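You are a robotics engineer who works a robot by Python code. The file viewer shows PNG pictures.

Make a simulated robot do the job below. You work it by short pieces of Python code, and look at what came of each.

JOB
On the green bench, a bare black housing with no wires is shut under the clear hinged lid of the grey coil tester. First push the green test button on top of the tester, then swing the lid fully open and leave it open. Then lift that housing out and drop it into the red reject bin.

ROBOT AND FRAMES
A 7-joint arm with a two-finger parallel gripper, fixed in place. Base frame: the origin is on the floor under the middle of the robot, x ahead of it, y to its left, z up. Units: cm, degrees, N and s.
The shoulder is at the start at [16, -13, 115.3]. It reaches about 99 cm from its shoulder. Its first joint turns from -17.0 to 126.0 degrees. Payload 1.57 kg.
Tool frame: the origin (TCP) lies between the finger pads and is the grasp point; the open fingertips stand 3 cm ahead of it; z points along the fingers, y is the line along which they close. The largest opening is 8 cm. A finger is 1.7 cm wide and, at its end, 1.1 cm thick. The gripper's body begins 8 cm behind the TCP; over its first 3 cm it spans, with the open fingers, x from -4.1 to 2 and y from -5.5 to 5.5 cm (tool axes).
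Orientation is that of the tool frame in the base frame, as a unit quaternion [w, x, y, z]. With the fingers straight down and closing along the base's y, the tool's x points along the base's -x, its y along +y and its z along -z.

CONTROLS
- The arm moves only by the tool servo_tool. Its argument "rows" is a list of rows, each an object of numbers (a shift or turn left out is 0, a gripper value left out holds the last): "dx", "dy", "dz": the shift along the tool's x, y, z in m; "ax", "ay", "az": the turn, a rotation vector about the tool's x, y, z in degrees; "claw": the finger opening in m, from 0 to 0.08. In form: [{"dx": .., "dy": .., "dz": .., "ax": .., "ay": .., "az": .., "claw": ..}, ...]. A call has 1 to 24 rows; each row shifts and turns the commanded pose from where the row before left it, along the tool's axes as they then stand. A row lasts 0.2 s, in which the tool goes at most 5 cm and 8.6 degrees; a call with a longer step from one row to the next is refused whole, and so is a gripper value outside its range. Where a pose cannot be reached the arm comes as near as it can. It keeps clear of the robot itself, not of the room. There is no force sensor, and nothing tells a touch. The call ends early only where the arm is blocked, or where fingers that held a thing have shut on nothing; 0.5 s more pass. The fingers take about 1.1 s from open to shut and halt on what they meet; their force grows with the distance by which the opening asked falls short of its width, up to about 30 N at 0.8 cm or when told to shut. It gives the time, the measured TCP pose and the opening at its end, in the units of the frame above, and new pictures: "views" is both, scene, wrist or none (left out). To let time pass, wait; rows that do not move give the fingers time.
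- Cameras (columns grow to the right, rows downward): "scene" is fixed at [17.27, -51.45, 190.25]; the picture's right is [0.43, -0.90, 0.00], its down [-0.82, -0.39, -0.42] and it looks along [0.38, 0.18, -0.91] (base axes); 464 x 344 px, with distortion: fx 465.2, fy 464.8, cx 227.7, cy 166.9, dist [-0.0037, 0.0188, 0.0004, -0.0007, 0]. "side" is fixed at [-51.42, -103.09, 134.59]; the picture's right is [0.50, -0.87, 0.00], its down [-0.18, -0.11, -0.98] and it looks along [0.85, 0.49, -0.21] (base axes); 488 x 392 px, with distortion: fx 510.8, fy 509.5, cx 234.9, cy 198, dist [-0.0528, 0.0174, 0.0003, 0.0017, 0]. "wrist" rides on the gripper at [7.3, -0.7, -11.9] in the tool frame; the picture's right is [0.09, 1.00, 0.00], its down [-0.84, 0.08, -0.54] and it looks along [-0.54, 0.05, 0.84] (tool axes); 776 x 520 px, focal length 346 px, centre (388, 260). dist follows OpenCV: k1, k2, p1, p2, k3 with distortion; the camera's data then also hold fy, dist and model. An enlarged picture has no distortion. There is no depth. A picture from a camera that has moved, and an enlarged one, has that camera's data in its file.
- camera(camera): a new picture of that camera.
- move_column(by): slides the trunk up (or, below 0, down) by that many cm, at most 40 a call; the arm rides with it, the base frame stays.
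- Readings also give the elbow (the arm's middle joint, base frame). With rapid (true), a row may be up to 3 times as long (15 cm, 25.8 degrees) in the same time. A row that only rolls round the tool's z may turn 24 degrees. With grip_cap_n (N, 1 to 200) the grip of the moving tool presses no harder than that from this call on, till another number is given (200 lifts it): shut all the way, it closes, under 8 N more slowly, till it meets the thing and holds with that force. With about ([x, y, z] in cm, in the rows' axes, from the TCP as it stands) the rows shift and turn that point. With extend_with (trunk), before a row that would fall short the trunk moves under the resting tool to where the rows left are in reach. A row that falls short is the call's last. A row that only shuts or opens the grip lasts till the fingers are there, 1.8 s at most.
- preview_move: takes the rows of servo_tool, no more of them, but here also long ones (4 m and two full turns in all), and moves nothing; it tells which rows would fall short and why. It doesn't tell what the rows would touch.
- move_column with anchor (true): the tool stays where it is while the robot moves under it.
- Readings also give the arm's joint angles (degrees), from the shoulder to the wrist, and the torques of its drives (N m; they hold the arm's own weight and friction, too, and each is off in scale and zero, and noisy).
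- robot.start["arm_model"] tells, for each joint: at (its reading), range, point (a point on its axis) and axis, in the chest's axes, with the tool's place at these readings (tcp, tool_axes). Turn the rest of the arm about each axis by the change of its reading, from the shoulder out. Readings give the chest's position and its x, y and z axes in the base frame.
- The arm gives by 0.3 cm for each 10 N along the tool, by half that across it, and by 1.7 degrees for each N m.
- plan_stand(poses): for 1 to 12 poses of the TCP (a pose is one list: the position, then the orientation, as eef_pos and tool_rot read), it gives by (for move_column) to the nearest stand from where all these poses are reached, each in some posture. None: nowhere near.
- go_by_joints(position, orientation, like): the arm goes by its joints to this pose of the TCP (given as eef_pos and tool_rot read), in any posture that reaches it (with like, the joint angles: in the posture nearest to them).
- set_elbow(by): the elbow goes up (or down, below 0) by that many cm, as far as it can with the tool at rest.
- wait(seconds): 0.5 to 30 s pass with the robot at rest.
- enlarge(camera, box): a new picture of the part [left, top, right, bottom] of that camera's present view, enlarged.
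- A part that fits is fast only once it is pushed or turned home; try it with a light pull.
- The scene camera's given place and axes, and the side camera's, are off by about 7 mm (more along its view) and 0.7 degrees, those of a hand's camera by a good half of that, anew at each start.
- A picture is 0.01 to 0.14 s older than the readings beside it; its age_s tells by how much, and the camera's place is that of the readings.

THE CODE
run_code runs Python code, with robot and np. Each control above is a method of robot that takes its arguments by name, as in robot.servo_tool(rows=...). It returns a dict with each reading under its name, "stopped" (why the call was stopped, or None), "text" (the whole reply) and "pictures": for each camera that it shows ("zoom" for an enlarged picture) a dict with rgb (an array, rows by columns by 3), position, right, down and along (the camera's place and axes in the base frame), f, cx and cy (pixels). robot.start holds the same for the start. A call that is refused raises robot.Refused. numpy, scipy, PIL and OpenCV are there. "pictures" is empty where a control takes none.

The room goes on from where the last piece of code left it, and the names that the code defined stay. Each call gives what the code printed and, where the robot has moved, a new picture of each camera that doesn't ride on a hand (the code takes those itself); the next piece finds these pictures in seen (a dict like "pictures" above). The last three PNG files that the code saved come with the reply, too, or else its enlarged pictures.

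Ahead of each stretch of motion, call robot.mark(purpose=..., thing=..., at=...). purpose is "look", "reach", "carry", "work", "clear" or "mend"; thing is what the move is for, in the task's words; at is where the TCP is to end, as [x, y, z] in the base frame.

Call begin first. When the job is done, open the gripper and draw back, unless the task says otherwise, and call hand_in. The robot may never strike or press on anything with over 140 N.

Request:
begin()

```text
The code runs in /workdir/runs/start0.
t: 0.0
eef_pos: [51.29, -2.52, 129.53]
tool_rot: [0.0, 0.0, 1.0, 0.0]
finger_gap: 7.98
joint angles: [32.1, -6.0, 44.6, 106.2, 4.3, 78.1, 11.4]
joint torques: [-0.45, -6.85, -1.4, -9.66, -0.05, -0.03, 0.0]
elbow: [16.34, -9.85, 155.59]
trunk travel left (down, up): [-72.8, 6.2]
chest position: [16.06, 0.04, 115.29]
chest axes: [[1.0, 0.0002, -0.0003], [-0.0002, 1.0, -0.0003], [0.0003, 0.0003, 1.0]]
at 0 s; pictures: scene, side
```

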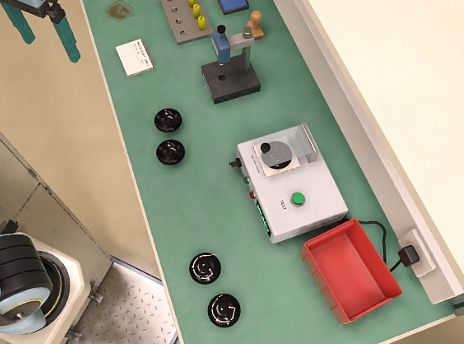

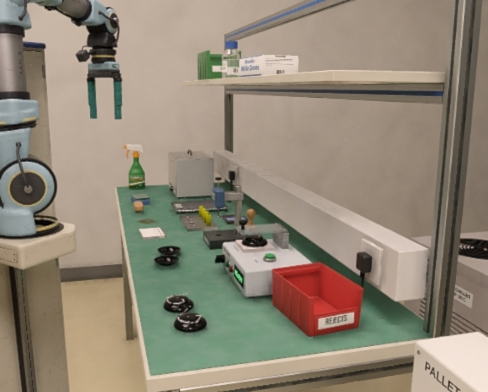

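```python
print(robot.start.keys())
print(robot.start['arm_model'])
from PIL import Image
import cv2
def save(p,name): Image.fromarray(p['rgb']).save(name)
a=robot.enlarge(camera='scene',box=[220,110,360,250])['pictures']['zoom']; save(a,'a.png')
b=robot.enlarge(camera='side',box=[210,205,320,305])['pictures']['zoom']; save(b,'b.png')
w=robot.camera(camera='wrist')['pictures']['wrist']; save(w,'w.png')
for p in (a,b,w): print({k:(v if k!='rgb' else v.shape) for k,v in p.items()})
```

```text
dict_keys(['stopped', 'text', 't', 'eef_pos', 'tool_rot', 'finger_gap', 'joint angles', 'joint torques', 'elbow', 'trunk travel left (down, up)', 'chest position', 'chest axes', 'pictures', 'arm_model'])
{'at': [32.13, -6.01, 44.6, 106.24, 4.3, 78.1, 11.4], 'range': [[-15.0, 124.0], [-18.0, 155.0], [-147.0, 147.0], [2.0, 147.0], [-164.0, 164.0], [-115.0, 115.0], [-172.0, 172.0]], 'point': [[-0.04, -13.03, -9.96], [-0.04, -13.03, 0.04], [-1.11, -12.36, 12.06], [0.18, -9.95, 40.39], [11.87, -7.29, 41.84], [35.17, -2.59, 36.84], [35.17, -2.59, 29.84]], 'axis': [[0.0003, 0.0003, -1.0], [0.5319, 0.8468, 0.0004], [-0.089, 0.0554, 0.9945], [-0.2126, 0.9744, -0.0733], [0.9591, 0.1937, -0.2062], [-0.1979, 0.9802, 0.0001], [0.0, 0.0001, -1.0]], 'slides': [False, False, False, False, False, False, False], 'tcp': [35.17, -2.58, 14.34], 'tool_axes': [[-1.0, -0.0003, 0.0], [-0.0003, 1.0, 0.0001], [0.0, 0.0001, -1.0]]}
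{'position': array([ 17.27, -51.45, 190.25]), 'right': array([ 0.4298, -0.9029,  0.    ]), 'down': array([-0.8198, -0.3902, -0.4192]), 'along': array([ 0.3785,  0.1802, -0.9079]), 'f': 1154.3, 'cx': 77.2, 'cy': 141.4, 'age_s': 0.104, 'rgb': (348, 464, 3)}
{'position': array([ -51.42, -103.09,  134.59]), 'right': array([ 0.501 , -0.8654,  0.    ]), 'down': array([-0.1839, -0.1064, -0.9772]), 'along': array([ 0.8457,  0.4896, -0.2124]), 'f': 1988.5, 'cx': 126.5, 'cy': -27.3, 'age_s': 0.102, 'rgb': (392, 488, 3)}
{'position': array([ 43.98,  -3.11, 141.4 ]), 'right': array([-9.170e-02,  9.958e-01,  3.000e-04]), 'down': array([0.8376, 0.077 , 0.5407]), 'along': array([ 0.5384,  0.0499, -0.8412]), 'f': 346.4, 'cx': 388.0, 'cy': 260.0, 'age_s': 0.109, 'rgb': (520, 776, 3)}
at 0 s; pictures: a.png, b.png, w.png
```

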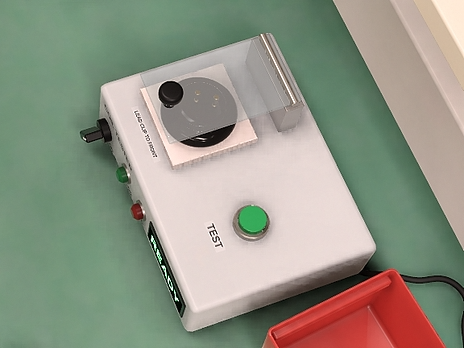

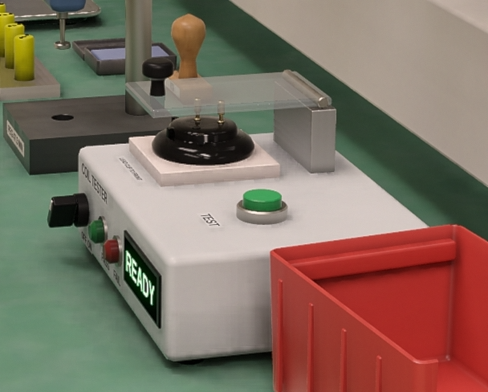

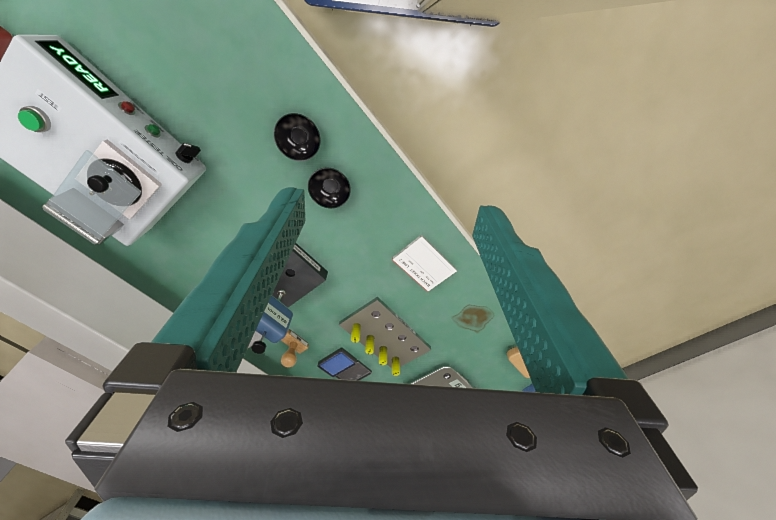

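```python
def up(p,name,k=2):
    im=Image.fromarray(p['rgb']); im=im.resize((im.width*k,im.height*k),Image.BICUBIC); im.save(name)
A=robot.enlarge(camera='scene',box=[240,118,324,181])['pictures']['zoom']; up(A,'a.png')
B=robot.enlarge(camera='side',box=[222,212,303,277])['pictures']['zoom']; up(B,'b.png')
W=robot.enlarge(camera='wrist',box=[0,90,240,250])['pictures']['zoom']; save(W,'w.png')
for p in (A,B,W): print({k:(v if k!='rgb' else v.shape) for k,v in p.items()})
```

```text
{'position': array([ 17.27, -51.45, 190.25]), 'right': array([ 0.4298, -0.9029,  0.    ]), 'down': array([-0.8198, -0.3902, -0.4192]), 'along': array([ 0.3785,  0.1802, -0.9079]), 'f': 2566.0, 'cx': -67.8, 'cy': 270.2, 'age_s': 0.104, 'rgb': (348, 464, 3)}
{'position': array([ -51.42, -103.09,  134.59]), 'right': array([ 0.501 , -0.8654,  0.    ]), 'down': array([-0.1839, -0.1064, -0.9772]), 'along': array([ 0.8457,  0.4896, -0.2124]), 'f': 3060.7, 'cx': 78.5, 'cy': -84.0, 'age_s': 0.102, 'rgb': (392, 488, 3)}
{'position': array([ 43.98,  -3.11, 141.4 ]), 'right': array([-9.170e-02,  9.958e-01,  3.000e-04]), 'down': array([0.8376, 0.077 , 0.5407]), 'along': array([ 0.5384,  0.0499, -0.8412]), 'f': 1120.0, 'cx': 1254.5, 'cy': 551.0, 'age_s': 0.109, 'rgb': (520, 776, 3)}
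at 0 s; pictures: a.png, b.png, w.png
```

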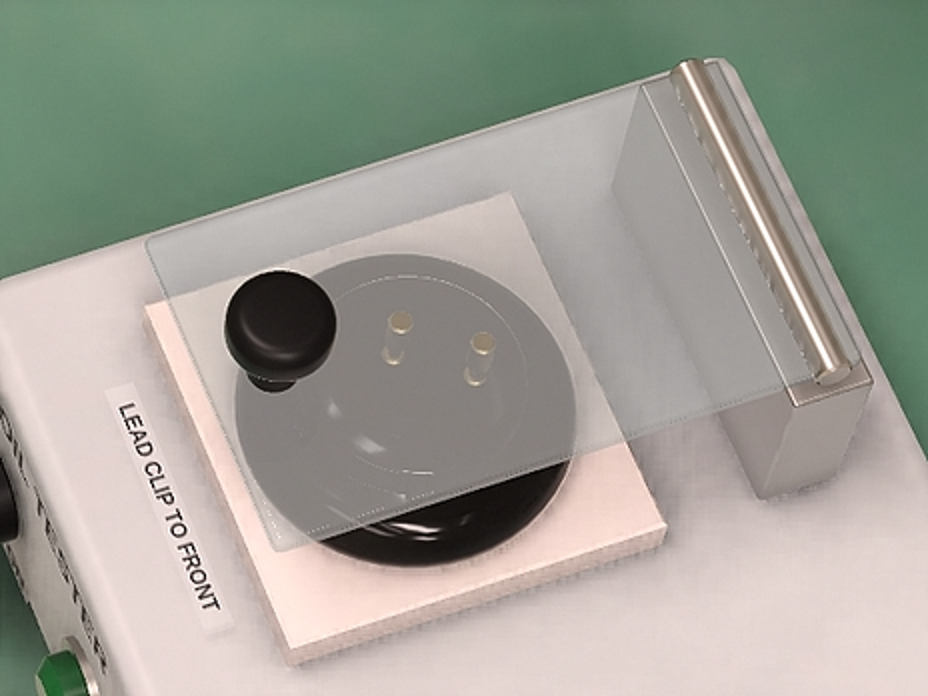

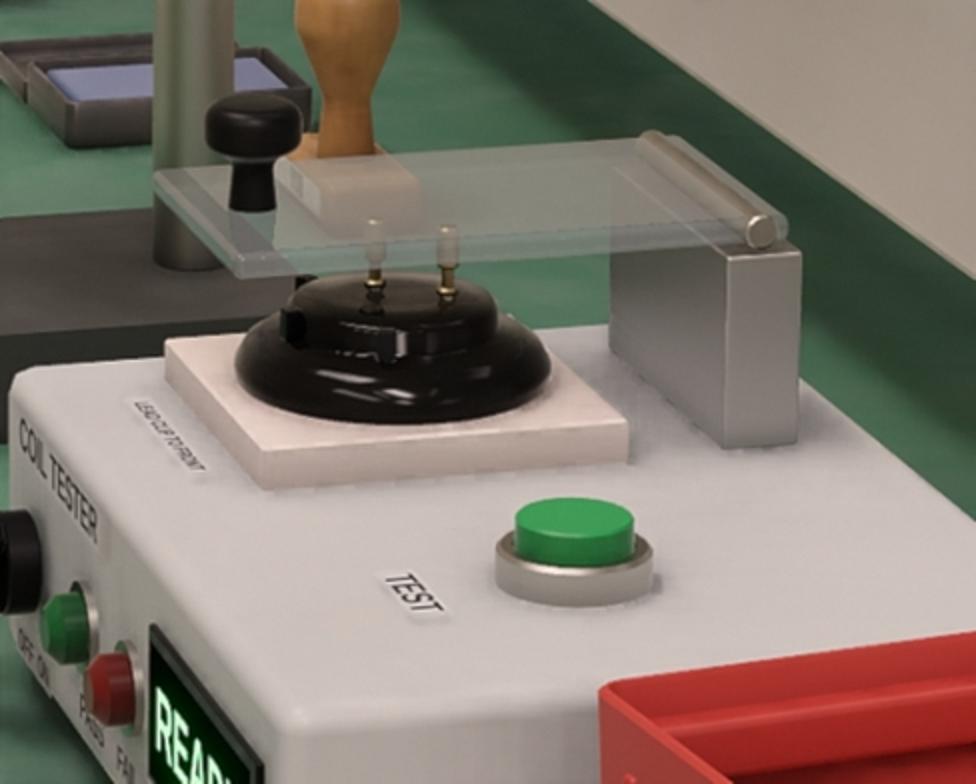

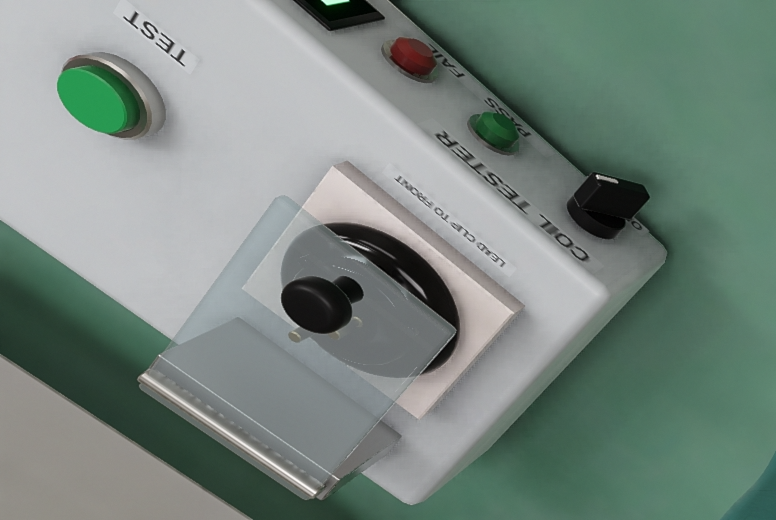

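```python
np.set_printoptions(precision=2,suppress=True,linewidth=150)
def ray(p,u,v,k=1):
    if k!=1: u=(u+.5)/k-.5; v=(v+.5)/k-.5
    d=np.array(p['along'])+np.array(p['right'])*(u-p['cx'])/p['f']+np.array(p['down'])*(v-p['cy'])/p.get('fy',p['f'])
    return np.array(p['position'],float),d/np.linalg.norm(d)
def tri(*rs):
    M=np.zeros((3,3));b=np.zeros(3)
    for o,d in rs:
        P=np.eye(3)-np.outer(d,d);M+=P;b+=P@o
    x=np.linalg.solve(M,b)
    return x,[round(float(np.linalg.norm(np.cross(x-o,d))),2) for o,d in rs]
def onz(r,z): o,d=r; return o+d*(z-o[2])/d[2]
def proj(p,x,k=1):
    q=np.array(x)-p['position']; z=q@p['along']
    u=p['cx']+p['f']*(q@p['right'])/z; v=p['cy']+p.get('fy',p['f'])*(q@p['down'])/z
    return np.array([(u+.5)*k-.5,(v+.5)*k-.5])
obs={
'knob':[(A,280,318,2),(B,254,106,2),(W,312,307,1)],
'button':[(a,253,218,1),(B,574,517,2),(W,93,99,1)],
'hn':[(A,833,374,2),(B,761,231,2),(W,143,381,1)],
'hf':[(A,686,68,2),(B,648,143,2),(W,316,490,1)],
'nfn':[(A,288,650,2),(B,260,450,2),(W,333,168,1)],
'nff':[(A,145,305,2),(B,165,340,2),(W,514,313,1)],
'nbn':[(A,667,524,2),(B,628,421,2),(W,243,288,1)],
'nbf':[(A,510,192,2),(W,418,417,1)],
'lfn':[(A,274,545,2),(B,240,263,2),(W,277,197,1)],
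'lff':[(A,146,240,2),(B,154,172,2),(W,457,330,1)],
'pin1':[(A,401,321,2),(B,374,222,2)],
'pin2':[(A,483,343,2),(B,447,228,2),(W,294,337,1)],
'postb':[(A,760,499,2),(B,725,446,2)],
}
P={}
for n,o in obs.items():
    rs=[ray(*x) for x in o]
    P[n],e=tri(*rs); print(n,P[n],e, tri(*rs[:2])[0])
C=robot.enlarge(camera='scene',box=[280,200,440,330])['pictures']['zoom']; up(C,'a.png')
D=robot.enlarge(camera='side',box=[200,160,440,352])['pictures']['zoom']; up(D,'b.png')
E=robot.enlarge(camera='side',box=[140,236,230,340])['pictures']['zoom']; up(E,'c.png')
```

```text
knob [ 63.2  -38.79  99.46] [0.11, 0.5, 0.41] [ 63.01 -39.04  99.86]
button [ 57.64 -49.63  93.36] [0.08, 0.43, 0.45] [ 57.52 -49.84  93.75]
hn [ 68.19 -49.09  96.96] [0.17, 0.27, 0.19] [ 67.93 -49.23  97.23]
hf [ 73.37 -43.76  96.97] [0.01, 0.37, 0.36] [ 73.28 -43.91  97.27]
nfn [ 59.56 -41.08  92.93] [0.18, 0.41, 0.31] [ 59.31 -41.31  93.31]
nff [ 65.55 -35.16  92.93] [0.12, 0.45, 0.35] [ 65.38 -35.4   93.28]
nbn [ 65.52 -47.07  92.87] [0.08, 0.42, 0.39] [ 65.35 -47.27  93.25]
nbf [ 71.44 -41.09  92.49] [0.1, 0.1] [ 71.44 -41.09  92.49]
lfn [ 59.68 -40.44  97.06] [0.13, 0.43, 0.32] [ 59.57 -40.62  97.35]
lff [ 64.87 -35.21  97.02] [0.08, 0.55, 0.5] [ 64.69 -35.51  97.46]
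pin1 [ 65.5  -40.82  96.84] [0.17, 0.17] [ 65.5  -40.82  96.84]
pin2 [ 65.89 -42.36  96.57] [0.08, 0.38, 0.32] [ 65.73 -42.54  96.89]
postb [ 67.15 -48.8   92.41] [0.17, 0.17] [ 67.15 -48.8   92.41]
at 0 s; pictures: a.png, b.png, c.png
```

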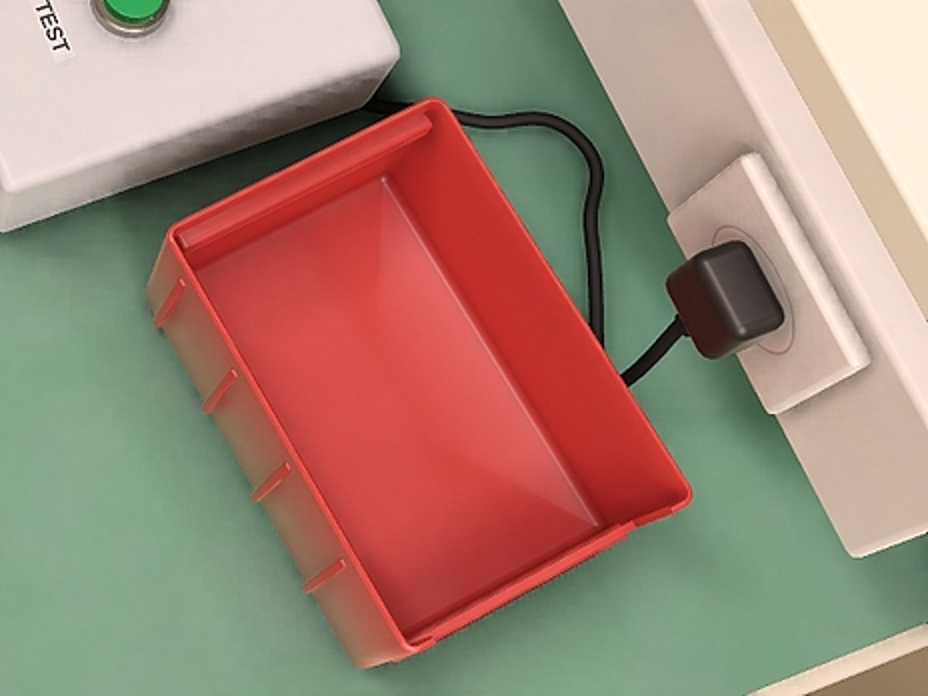

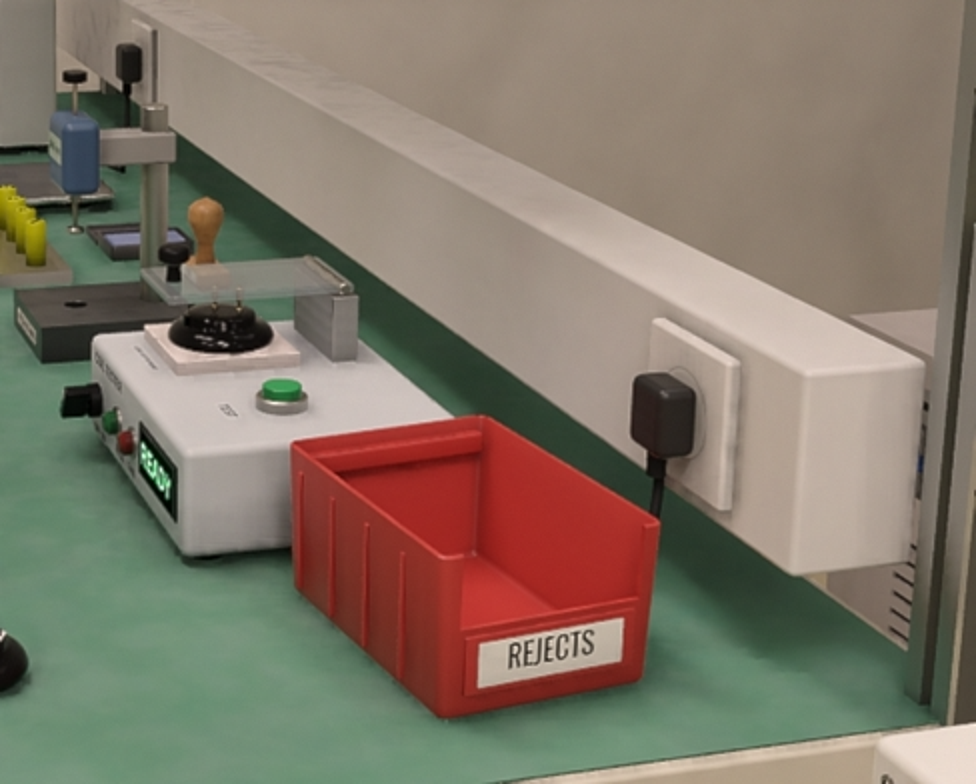

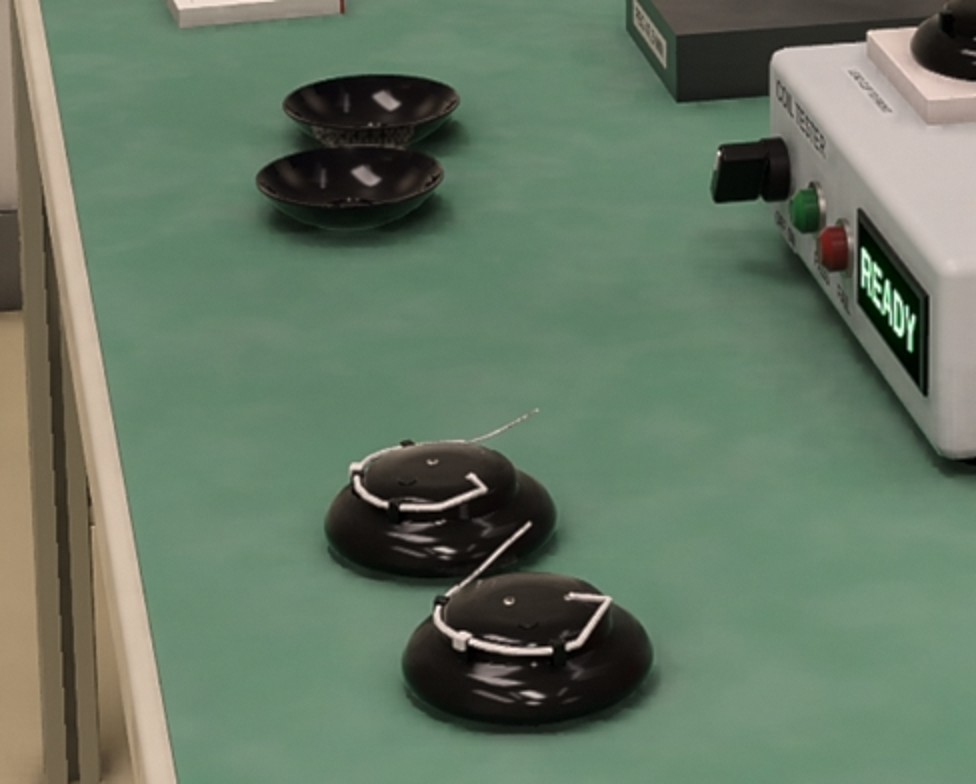

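```python
U=np.array([1,-1,0])/2**.5; V=np.array([1,1,0])/2**.5; Z=np.array([0,0,1.])
def loc(x): return np.array([x@U,x@V,x[2]])
def glo(l): return l[0]*U+l[1]*V+l[2]*Z
obs2={'b1':[(C,171,229,2),(D,292,442,2)],'b2':[(C,438,96,2),(D,486,416,2)],'b3':[(C,693,497,2),(D,659,520,2)],'b4':[(C,411,650,2),(D,445,558,2)],
'bfloor':[(C,386,178,2),(D,474,553,2)],
'tr_end_top':[(C,857,558,2),(D,792,574,2)],'sock':[(C,752,153,2),(D,655,319,2)],'sock2':[(C,866,366,2),(D,737,359,2)]}
for n,o in obs2.items():
    P[n],e=tri(*[ray(*x) for x in o]); print(n,e)
for n in P: print(n,P[n],loc(P[n]))
S=robot.camera(camera='scene')['pictures']['scene']; up(S,'a.png')
T=robot.camera(camera='side')['pictures']['side']; up(T,'b.png')
print({k:v for k,v in T.items() if k!='rgb'})
```

```text
b1 [0.11, 0.11]
b2 [0.16, 0.16]
b3 [0.01, 0.01]
b4 [0.04, 0.04]
bfloor [0.07, 0.07]
tr_end_top [0.11, 0.11]
sock [0.11, 0.11]
sock2 [0.02, 0.02]
knob [ 63.2  -38.79  99.46] [72.12 17.26 99.46]
button [ 57.64 -49.63  93.36] [75.86  5.66 93.36]
hn [ 68.19 -49.09  96.96] [82.93 13.51 96.96]
hf [ 73.37 -43.76  96.97] [82.83 20.94 96.97]
nfn [ 59.56 -41.08  92.93] [71.16 13.07 92.93]
nff [ 65.55 -35.16  92.93] [71.22 21.49 92.93]
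nbn [ 65.52 -47.07  92.87] [79.62 13.04 92.87]
nbf [ 71.44 -41.09  92.49] [79.57 21.46 92.49]
lfn [ 59.68 -40.44  97.06] [70.79 13.6  97.06]
lff [ 64.87 -35.21  97.02] [70.77 20.97 97.02]
pin1 [ 65.5  -40.82  96.84] [75.18 17.45 96.84]
pin2 [ 65.89 -42.36  96.57] [76.54 16.64 96.57]
postb [ 67.15 -48.8   92.41] [81.98 12.98 92.41]
b1 [ 48.6  -54.9   93.84] [73.18 -4.46 93.84]
b2 [ 58.49 -62.73  93.73] [85.72 -2.99 93.73]
b3 [ 47.27 -76.46  94.05] [ 87.49 -20.64  94.05]
b4 [ 37.46 -68.7   93.95] [ 75.07 -22.09  93.95]
bfloor [ 57.41 -62.78  85.53] [84.99 -3.79 85.53]
tr_end_top [ 48.26 -83.13  92.22] [ 92.91 -24.65  92.22]
sock [ 57.97 -72.82 101.43] [ 92.48 -10.51 101.43]
sock2 [ 51.97 -78.74 101.7 ] [ 92.43 -18.92 101.7 ]
{'position': array([ -51.42, -103.09,  134.59]), 'right': array([ 0.5 , -0.87,  0.  ]), 'down': array([-0.18, -0.11, -0.98]), 'along': array([ 0.85,  0.49, -0.21]), 'f': 510.8, 'cx': 234.9, 'cy': 198.0, 'fy': 509.5, 'dist': array([-0.05,  0.02,  0.  ,  0.  ,  0.  ]), 'model': 'radial', 'age_s': 0.102}
at 0 s; pictures: a.png, b.png
```

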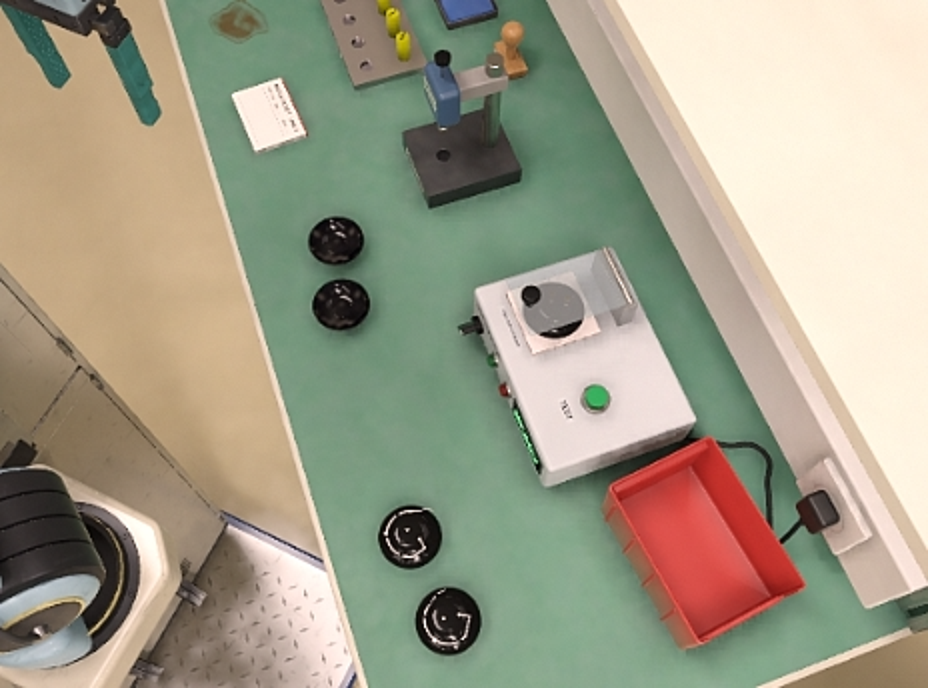

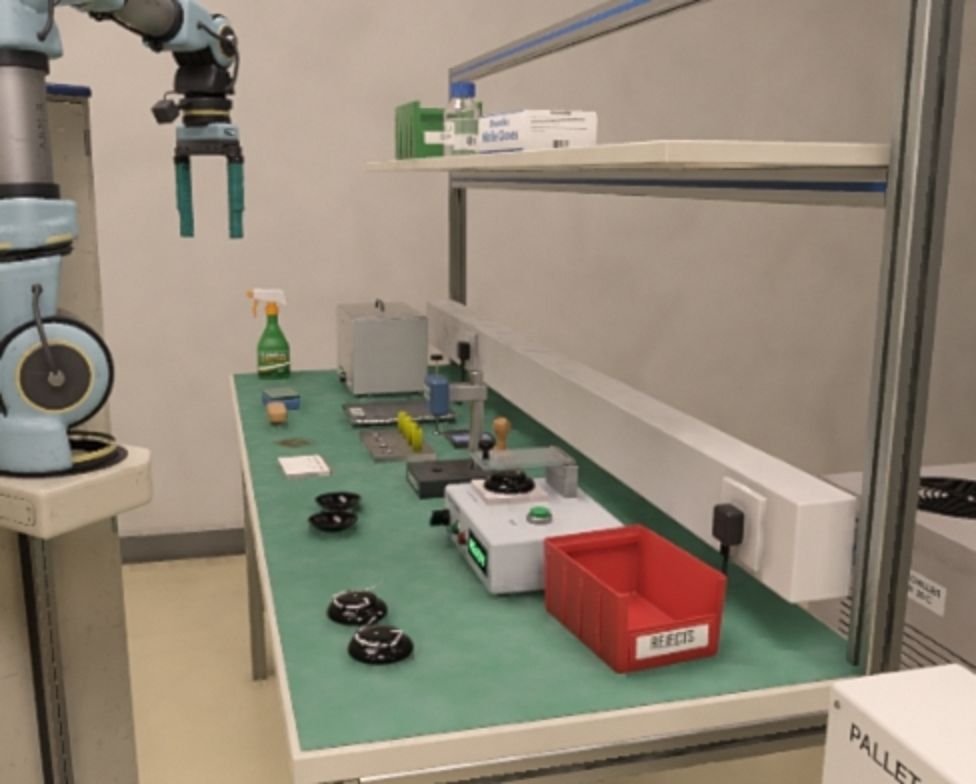

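```python
def rayd(p,u,v,k=1):
    if k!=1: u=(u+.5)/k-.5; v=(v+.5)/k-.5
    K=np.array([[p['f'],0,p['cx']],[0,p['fy'],p['cy']],[0,0,1]])
    x,y=cv2.undistortPoints(np.array([[[u,v]]],float),K,np.array(p['dist']))[0,0]
    d=p['along']+p['right']*x+p['down']*y
    return np.array(p['position']),d/np.linalg.norm(d)
def uz(r1,r2):
    rs=[]
    for o,d in (r1,r2):
        o=loc(o)*[1,0,1]; d=loc(d)*[1,0,1]; rs.append((o,d/np.linalg.norm(d)))
    return tri(*rs)[0]
print('shelf',uz(rayd(S,619,0,2),rayd(T,667,142,2)),uz(rayd(S,927,510,2),rayd(T,667,142,2)),uz(rayd(S,619,0,2),rayd(T,366,164,2)))
def onu(r,u): o,d=r; return o+d*(u-o@U)/(d@U)
def onv(r,v): o,d=r; return o+d*(v-o@V)/(d@V)
print('trunk top',loc(onv(ray(D,805,372,2),-24.65)),loc(onv(ray(D,922,362,2),-24.65)))
print('gauge', loc(tri(rayd(S,443,57,2),rayd(T,436,355,2))[0]), loc(tri(rayd(S,495,62,2),rayd(T,476,371,2))[0]))
# housing
for n,(u,v) in dict(l=(235,365),r=(551,365),tl=(291,300),tr=(497,300),tr2=(499,330),top=(395,285),kl=(205,125),kr=(303,125),sl=(231,185),sr=(275,185),sb=(253,207),kb=(253,150),bl=(515,517),br=(634,517),bb=(515,548),ringb=(496,580)).items():
    print(n,loc(onv(ray(B,u,v,2),17.0 if n not in('bl','br','bb','ringb') else 5.43)))
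G=robot.enlarge(camera='side',box=[50,0,170,130])['pictures']['zoom']; up(G,'a.png')
H=robot.enlarge(camera='side',box=[236,224,276,256])['pictures']['zoom']
im=np.clip(255*(H['rgb']/255.)**0.5,0,255).astype(np.uint8); up({'rgb':im},'b.png')
H2=robot.enlarge(camera='scene',box=[252,136,300,172])['pictures']['zoom']
im=np.clip((H2['rgb'].astype(float)-100)*5,0,255).astype(np.uint8); up({'rgb':im},'c.png')
```

```text
shelf [ 77.47   0.   137.56] [ 78.45   0.   137.63] [ 77.55   0.   137.42]
trunk top [ 92.7  -24.65 102.8 ] [ 99.29 -24.65 102.76]
gauge [ 72.04  45.67 106.76] [ 78.42  45.27 103.93]
l [72.   17.   93.91]
r [79.44 17.   93.32]
tl [73.29 17.   95.32]
tr [78.13 17.   94.95]
tr2 [78.19 17.   94.24]
top [75.72 17.   95.49]
kl [71.29 17.   99.51]
kr [73.55 17.   99.35]
sl [71.89 17.   98.09]
sr [72.91 17.   98.01]
sb [72.4  17.   97.54]
kb [72.4  17.   98.86]
bl [74.77  5.43 93.88]
br [77.37  5.43 93.65]
bb [74.78  5.43 93.21]
ringb [74.37  5.43 92.55]
at 0 s; pictures: a.png, b.png, c.png
```

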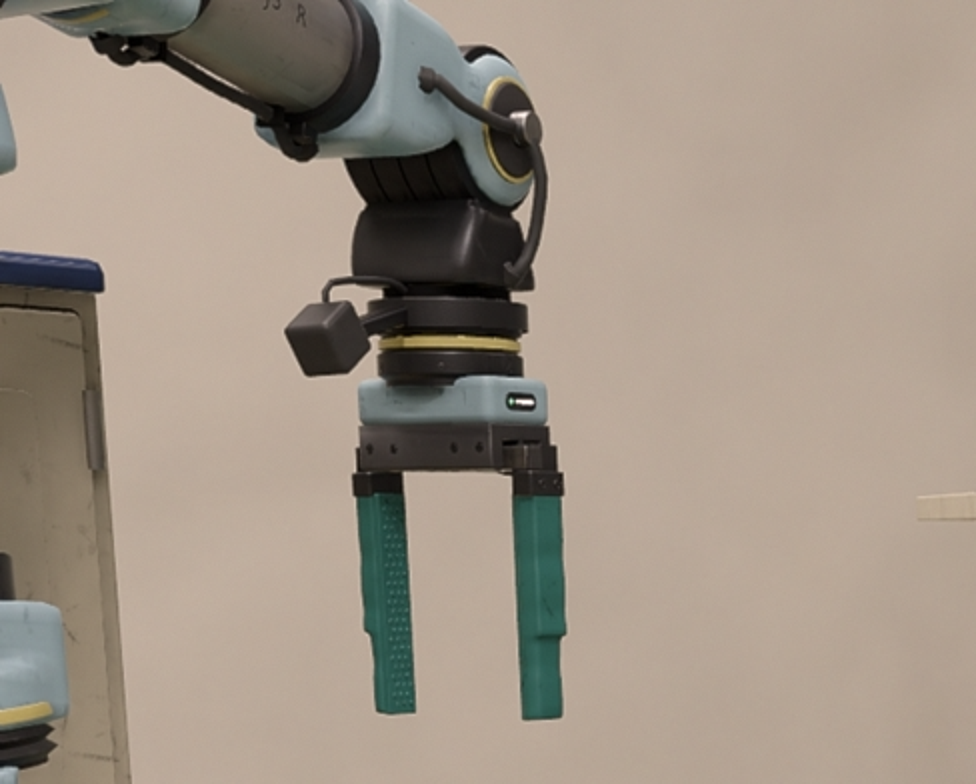

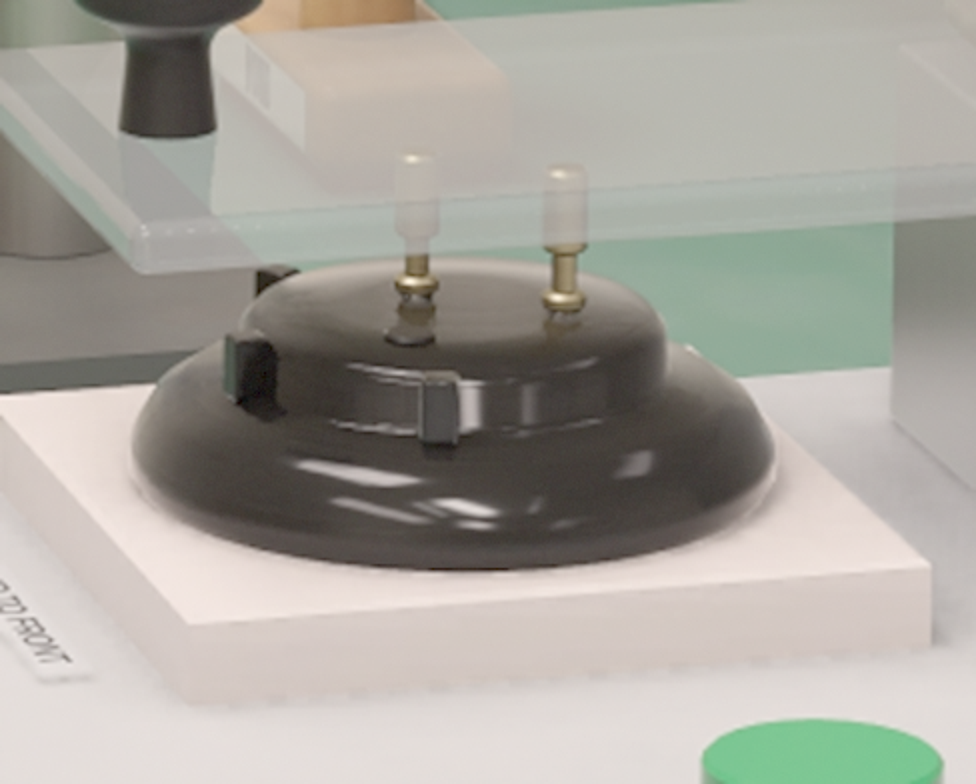

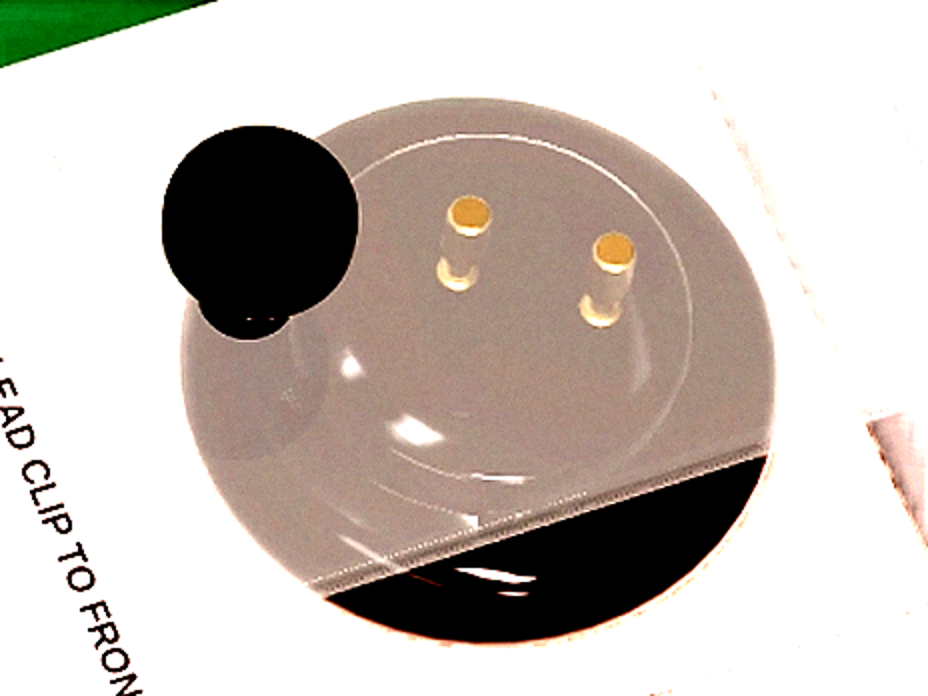

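```python
from scipy.spatial.transform import Rotation as Rot, Slerp
from scipy.interpolate import CubicSpline, PchipInterpolator
def q2R(q): return Rot.from_quat([q[1],q[2],q[3],q[0]])
def R2q(R): x,y,z,w=R.as_quat(); return [float(w),float(x),float(y),float(z)]
def ori(phi,yaw=0):
    f=np.radians(phi); z=np.cos(f)*U-np.sin(f)*Z; y=V; x=np.cross(y,z)
    return Rot.from_rotvec(Z*np.radians(yaw))*Rot.from_matrix(np.c_[x,y,z])
last=robot.start
def cur(): return np.array(last['eef_pos']),q2R(last['tool_rot'])
def mkrows(poses,claws=None,start=None):
    p,R=start or cur(); rows=[]
    for i,(p2,R2) in enumerate(poses):
        d=R.inv().apply(p2-p)/100; a=np.degrees((R.inv()*R2).as_rotvec())
        r=dict(dx=d[0],dy=d[1],dz=d[2],ax=a[0],ay=a[1],az=a[2])
        if claws is not None and claws[i] is not None: r['claw']=claws[i]
        rows.append({k:float(v) for k,v in r.items()}); p,R=p2,R2
    return rows
def lim(rows): return max(np.linalg.norm([r['dx'],r['dy'],r['dz']])*100 for r in rows),max(np.linalg.norm([r['ax'],r['ay'],r['az']]) for r in rows)
def ease(n): t=np.arange(1,n+1)/n; return t*t*(3-2*t)
def bez(pts,s):
    pts=[np.array(p,float) for p in pts]
    while len(pts)>1: pts=[(1-s)*a+s*b for a,b in zip(pts,pts[1:])]
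    return pts[0]
def curve(ctrl,R2,n,start=None):
    p,R=start or cur(); sl=Slerp([0,1],Rot.concatenate([R,R2]))
    return [(bez([p]+list(ctrl),s),sl(min(s,1))) for s in ease(n)]
def show(r):
    p=np.array(r['eef_pos']);R=q2R(r['tool_rot'])
    print('t',r['t'],'tcp',loc(p),'tip',loc(p+R.apply([0,0,3])),'z',loc(R.apply([0,0,1])),'gap',r['finger_gap'],'stop',r['stopped'])
    print('  q',r['joint angles'],'tau',r['joint torques'],'elbow',loc(np.array(r['elbow'])),'chest',r['chest position'])
def go(rows,**k):
    global last
    last=robot.servo_tool(rows=rows,**k); show(last); return last
def tip2tcp(l,R): return glo(l)-R.apply([0,0,3])
hov=glo([75.86,5.66,99.5])
poses=curve([glo([66,8,104]),hov],ori(90),20)
rows=mkrows(poses,[max(0,0.08*(1-(i+1)/10)) for i in range(20)]); print(lim(rows))
print(robot.preview_move(rows=rows)['text'])
key=[(hov,ori(90)),(glo([75.86,5.66,96]),ori(90)),(tip2tcp([68.5,12,97],ori(50)),ori(50)),(tip2tcp([71.5,17.3,95],ori(30)),ori(30)),(tip2tcp([75,17.3,104],ori(30)),ori(30)),(tip2tcp([83,17.3,107.5],ori(30)),ori(30)),(tip2tcp([87,17.3,107],ori(30)),ori(30)),(tip2tcp([75.4,17.3,94],ori(90)),ori(90)),(tip2tcp([80,-12.5,97],ori(90)),ori(90))]
print(robot.preview_move(rows=mkrows(key))['text'])
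# finger tips in the fixed cameras at the start
p,R=cur()
for sy in(-1,1):
    t=p+R.apply([0,sy*4.55,3]); print(proj(G,t,2),proj(S,t,2), proj(w,p+R.apply([0.85,sy*3.99,3])),proj(w,p+R.apply([0.85,sy*5.09,3])))
print(proj(G,p+R.apply([0,0,-22.5]),2))
```

```text
(np.float64(4.886844619548629), np.float64(3.363750000000007))
every row is in reach
every row is in reach
[531.85 715.31] [155.14 115.91] [300.78 196.68] [276.4 194.6]
[385.33 709.5 ] [66.15 79.29] [472.68 211.36] [495.72 213.33]
[425.7  128.04]
at 0 s; pictures: scene, side
```

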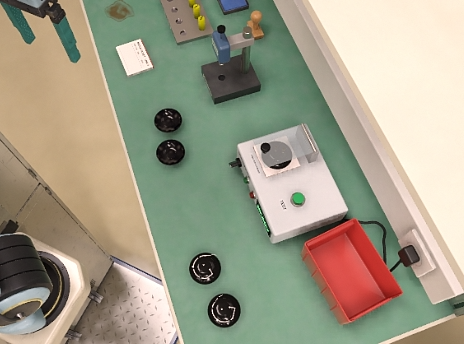

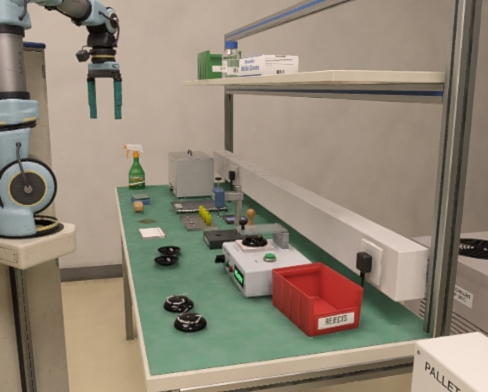

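```python
robot.mark(purpose='reach',thing='green test button',at=hov.tolist())
r=go(rows,views='wrist'); w1=r['pictures']['wrist']; save(w1,'w.png')
B1=robot.enlarge(camera='side',box=[222,212,303,277])['pictures']['zoom']; up(B1,'b.png')
A1=robot.enlarge(camera='scene',box=[250,150,350,225])['pictures']['zoom']; up(A1,'a.png')
p,R=cur(); t=p+R.apply([0,0,3]); pose1=(p,R)
print(proj(B1,t,2),proj(A1,t,2),proj(w1,t),proj(w1,P['button']))
```

```text
t 4.5 tcp [75.98  5.44 99.51] tip [75.98  5.43 96.51] z [ 0. -0. -1.] gap 0.0 stop None
  q [50.3, 38.2, 12.2, 97.9, -10.9, 45.0, 12.0] tau [-1.0, -31.03, 0.6, -7.78, -0.11, -0.08, 0.05] elbow [ 48.4    0.42 144.41] chest [16.03, -0.05, 115.31]
[572.34 390.22] [475.32 399.15] [387.97 220.7 ] [392.61 193.32]
at 4 s; pictures: scene, side, w.png, b.png, a.png
```

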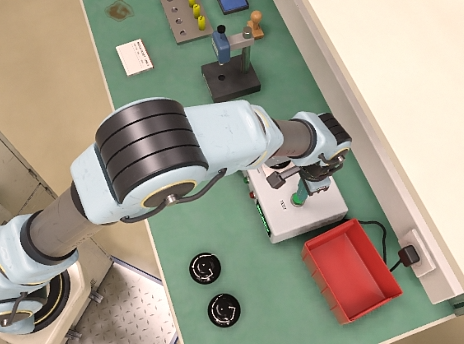

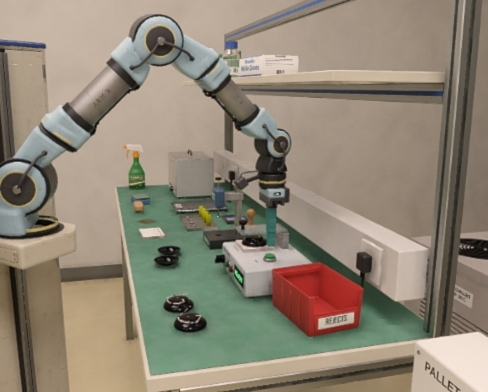

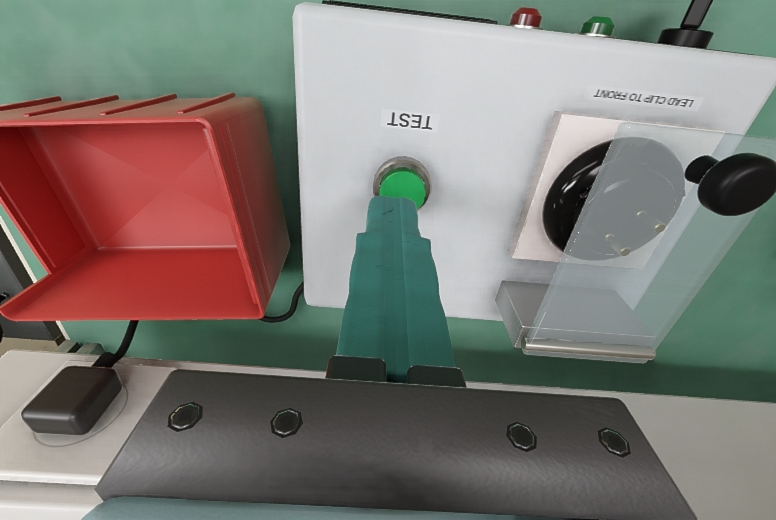

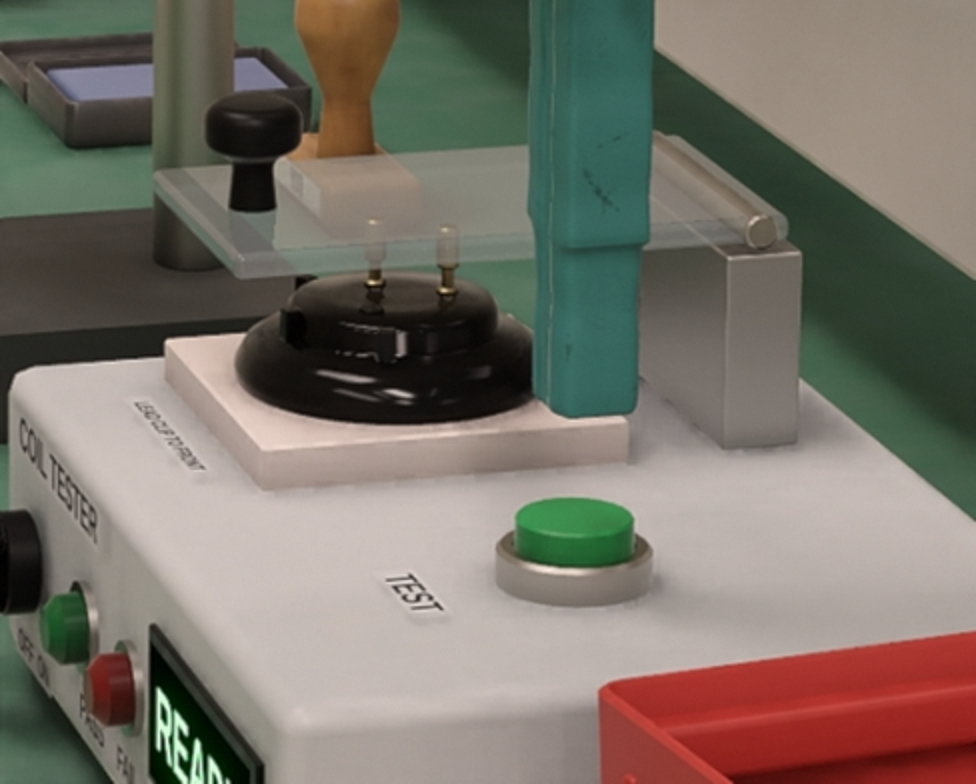

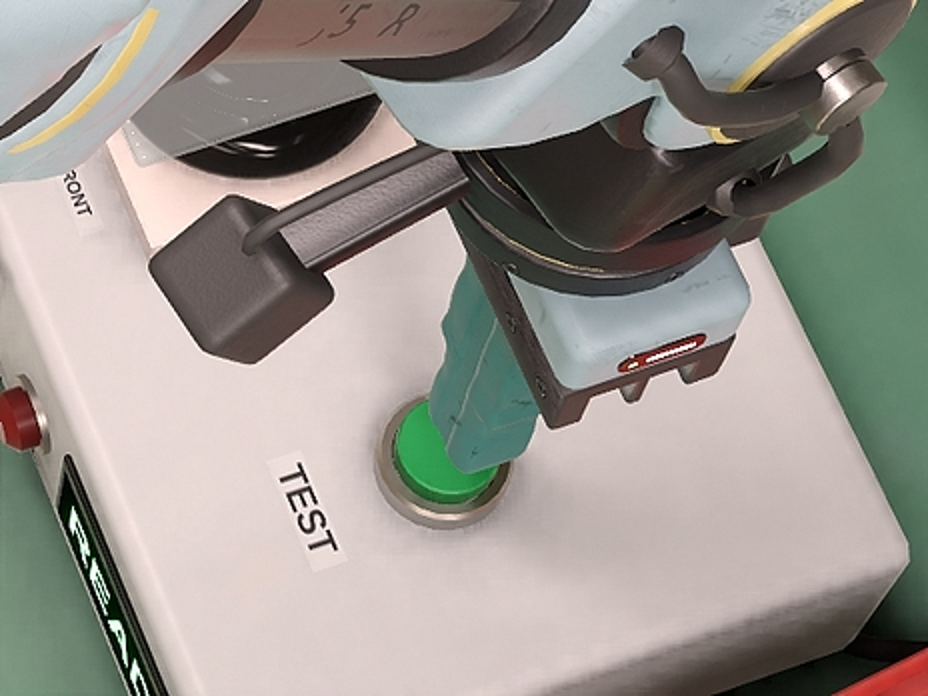

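```python
W1=robot.enlarge(camera='wrist',box=[340,150,460,230])['pictures']['zoom']; save(W1,'a.png')
W2=robot.enlarge(camera='wrist',box=[476,90,776,290])['pictures']['zoom']; save(W2,'b.png')
W3=robot.enlarge(camera='wrist',box=[480,240,690,380])['pictures']['zoom']; save(W3,'c.png')
```

```text
at 4 s; pictures: a.png, b.png, c.png
```

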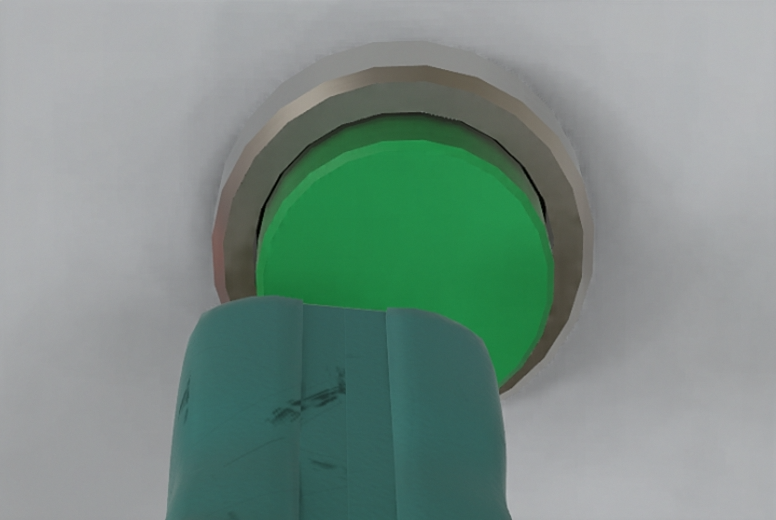

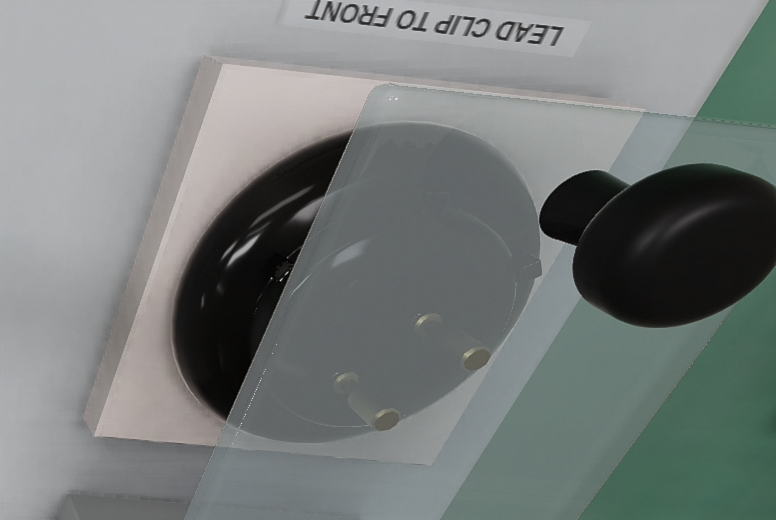

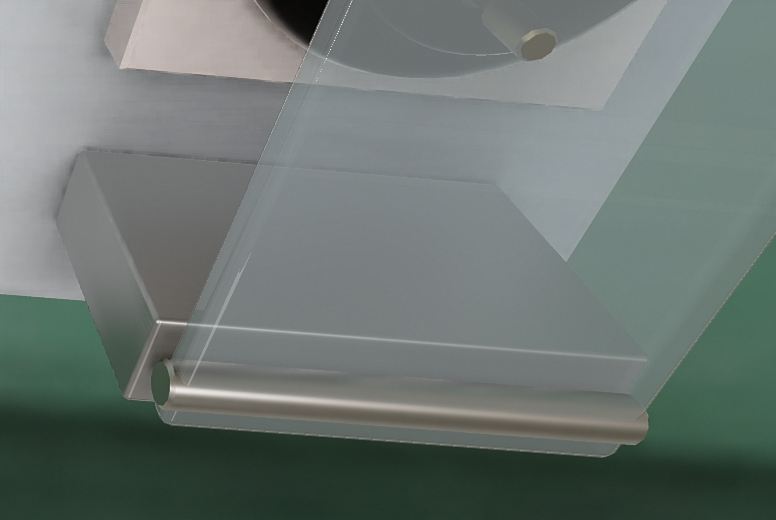

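```python
from scipy.optimize import least_squares
def camid(p):
    if np.allclose(p['position'],S['position']): return 0
    if np.allclose(p['position'],T['position']): return 1
    return 2
def fix(p,c=None):
    c=(CAL if c is None else c)[camid(p)]
    M=np.c_[p['right'],p['down'],p['along']]; M2=M@Rot.from_rotvec(np.radians(c[3:])).as_matrix()
    q=dict(p); q['position']=np.array(p['position'])+M@c[:3]; q['right'],q['down'],q['along']=M2.T
    return q
O={k:list(v) for k,v in obs.items()}
O['button']+=[(W1,405,281,1)]
O['nfn']+=[(W2,222,64,1)];O['nbn']+=[(W2,95,435,1)];O['nbf']+=[(W2,431,465,1)];O['nff']+=[(W2,645,109,1)]
O['pin1']+=[(W2,478,360,1)];O['pin2']+=[(W2,387,420,1)]
O['hn']+=[(W3,161,383,1)];O['hf']+=[(W3,638,420,1)]
O['postb']+=[(W3,79,151,1)]
O['postt']=[(W3,157,321,1),(A,793,404,2),(B,727,256,2)]
O['posttf']=[(W3,647,359,1),(A,641,84,2),(B,611,166,2)]
O['postbf']=[(W3,497,184,1),(A,611,188,2),(B,610,345,2)]
O['lfn']+=[(W2,386,83,1)]
O['b1']=obs2['b1']+[(w1,212,119,1)];O['b2']=obs2['b2']+[(w1,262,319,1)]
for k in('b3','b4','bfloor'):O[k]=obs2[k]
O['bfloor']=O['bfloor']+[(w1,237,247,1)]
p0,R0=np.array(robot.start['eef_pos']),q2R(robot.start['tool_rot']); p1,R1=pose1
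known=[(p0+R0.apply([0,-4.55,3]),G,542,718,2),(p0+R0.apply([0,4.55,3]),G,395,712,2),
(p1+R1.apply([0,0,3]),B1,585.5,404,2),(p1+R1.apply([0,0,3]),A1,473.5,431.5,2),(p1+R1.apply([0.82,0,3]),W1,345,306,1),
(p0+R0.apply([0.82,-3.99,3]),w,304,189,1),(p0+R0.apply([0.82,3.99,3]),w,479,206,1)]
def ba():
    global CAL,Q
    names=list(O)
    def res(x):
        c=x[:18].reshape(3,6); X=x[18:].reshape(-1,3); r=[]
        r+=list((c/np.array([[.5,.5,.8,.5,.5,.5]]*2+[[.3,.3,.4,.3,.3,.3]])).ravel())
        for n,xx in zip(names,X):
            for p,u,v,k in O[n]:
                d=np.linalg.norm(xx-p['position'])
                r+=list((proj(fix(p,c),xx,k)-[u,v])/k/p['f']*d/(0.06 if n not in('knob','hf','lfn','lff','b1','b2') else 0.15))
        for xx,p,u,v,k in known:
            d=np.linalg.norm(xx-p['position']); r+=list((proj(fix(p,c),xx,k)-[u,v])/k/p['f']*d/(0.05 if camid(p)==2 else .1))
        return np.array(r)
    x0=np.r_[np.zeros(18),np.concatenate([tri(*[ray(*o) for o in O[n]])[0] for n in names])]
    s=least_squares(res,x0,loss='soft_l1'); CAL=s.x[:18].reshape(3,6); Q=dict(zip(names,s.x[18:].reshape(-1,3)))
    print(CAL, np.sqrt(np.mean(s.fun**2)), s.fun[-2*len(known):])
    for n in Q: print(n,loc(Q[n]))
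ba()
```

```text
[[-0.21 -0.66  0.33 -0.06  0.15  0.  ]
 [ 0.23 -0.4  -0.03 -0.08 -0.24 -0.23]
 [-0.11  0.34 -0.   -0.03 -0.19 -0.35]] 4.400296977496908 [-0.06 -0.1   0.42 -0.39 -0.22 -0.17  0.35 -1.92  0.23  0.17  0.86  0.28 -2.46 -0.91]
knob [72.16 17.54 99.88]
button [75.98  6.   93.81]
hn [82.89 13.71 97.45]
hf [82.78 21.21 97.51]
nfn [71.3  13.33 93.35]
nff [71.3  21.7  93.34]
nbn [79.68 13.34 93.33]
nbf [79.6  21.63 93.41]
lfn [70.85 13.85 97.51]
lff [70.83 21.23 97.41]
pin1 [75.22 17.98 96.97]
pin2 [76.59 16.91 97.05]
postb [82.03 13.5  92.54]
postt [82.02 13.56 96.93]
posttf [82.05 21.48 96.86]
postbf [82.   21.42 92.51]
b1 [73.29 -3.74 93.77]
b2 [85.86 -2.43 93.91]
b3 [ 87.65 -20.1   94.22]
b4 [ 75.24 -21.52  94.05]
bfloor [84.89 -3.69 86.17]
at 4 s; pictures: none, as the robot has not moved
```

```python
def resid(th=0.15):
    for n in O:
        for i,(p,u,v,k) in enumerate(O[n]):
            e=(proj(fix(p),Q[n],k)-[u,v])/k/p['f']*np.linalg.norm(Q[n]-p['position'])
            if np.linalg.norm(e)>th: print(n,i,camid(p),e)
resid()
O['bfloor']=obs2['bfloor']; ba(); resid()
```

```text
hn 2 2 [ 0.04 -0.41]
lff 1 1 [-0.09  0.13]
lff 2 2 [-0.09  0.15]
b1 2 2 [-0.12  0.12]
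bfloor 0 0 [0.08 0.33]
bfloor 1 1 [ 0.01 -0.31]
bfloor 2 2 [ 3.36 -0.1 ]
[[-0.02 -0.32  0.67  0.14  0.07  0.01]
 [ 0.08 -0.13 -0.1   0.03 -0.17 -0.2 ]
 [-0.11  0.32  0.01 -0.08 -0.18 -0.33]] 0.7551234282100379 [-0.11 -0.    0.32 -0.17 -0.2  -0.68  0.38 -1.6   0.16  0.13  0.69  0.24 -2.46 -0.97]
knob [72.19 17.55 99.84]
button [75.99  6.03 93.77]
hn [82.9  13.73 97.42]
hf [82.8  21.23 97.48]
nfn [71.32 13.36 93.31]
nff [71.33 21.73 93.31]
nbn [79.71 13.36 93.3 ]
nbf [79.63 21.66 93.38]
lfn [70.87 13.88 97.47]
lff [70.86 21.25 97.37]
pin1 [75.24 18.01 96.94]
pin2 [76.61 16.93 97.01]
postb [82.06 13.54 92.49]
postt [82.04 13.58 96.9 ]
posttf [82.07 21.49 96.85]
postbf [82.03 21.45 92.48]
b1 [73.3  -3.71 93.73]
b2 [85.86 -2.41 93.87]
b3 [ 87.69 -19.96  94.04]
b4 [ 75.28 -21.37  93.87]
bfloor [85.16 -3.13 85.51]
hn 2 2 [ 0.05 -0.43]
lff 1 1 [-0.07  0.14]
lff 2 2 [-0.1   0.15]
at 4 s; pictures: none, as the robot has not moved
```

```python
R90=ori(90)
tgt=tip2tcp([75.98,6.03,93.15],R90)
robot.mark(purpose='work',thing='green test button',at=tgt.tolist())
poses=[(tip2tcp(l,R90),R90) for l in ([75.98,5.65,95.9],[75.98,5.95,94.9],[75.98,6.03,94.15],[75.98,6.03,93.7],[75.98,6.03,93.38],[75.98,6.03,93.15])]
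r=go(mkrows(poses))
B2=robot.enlarge(camera='side',box=[215,222,305,297])['pictures']['zoom']; up(B2,'b.png')
```

```text
t 6.0 tcp [76.03  6.15 96.56] tip [76.03  6.13 93.56] z [ 0.   -0.01 -1.  ] gap 0.0 stop None
  q [48.8, 41.1, 11.2, 98.4, -11.6, 41.5, 13.3] tau [-2.48, -23.95, 1.73, -5.06, 0.24, -0.34, 0.03] elbow [ 49.91   0.77 143.07] chest [15.99, -0.04, 115.34]
at 6 s; pictures: scene, side, b.png
```

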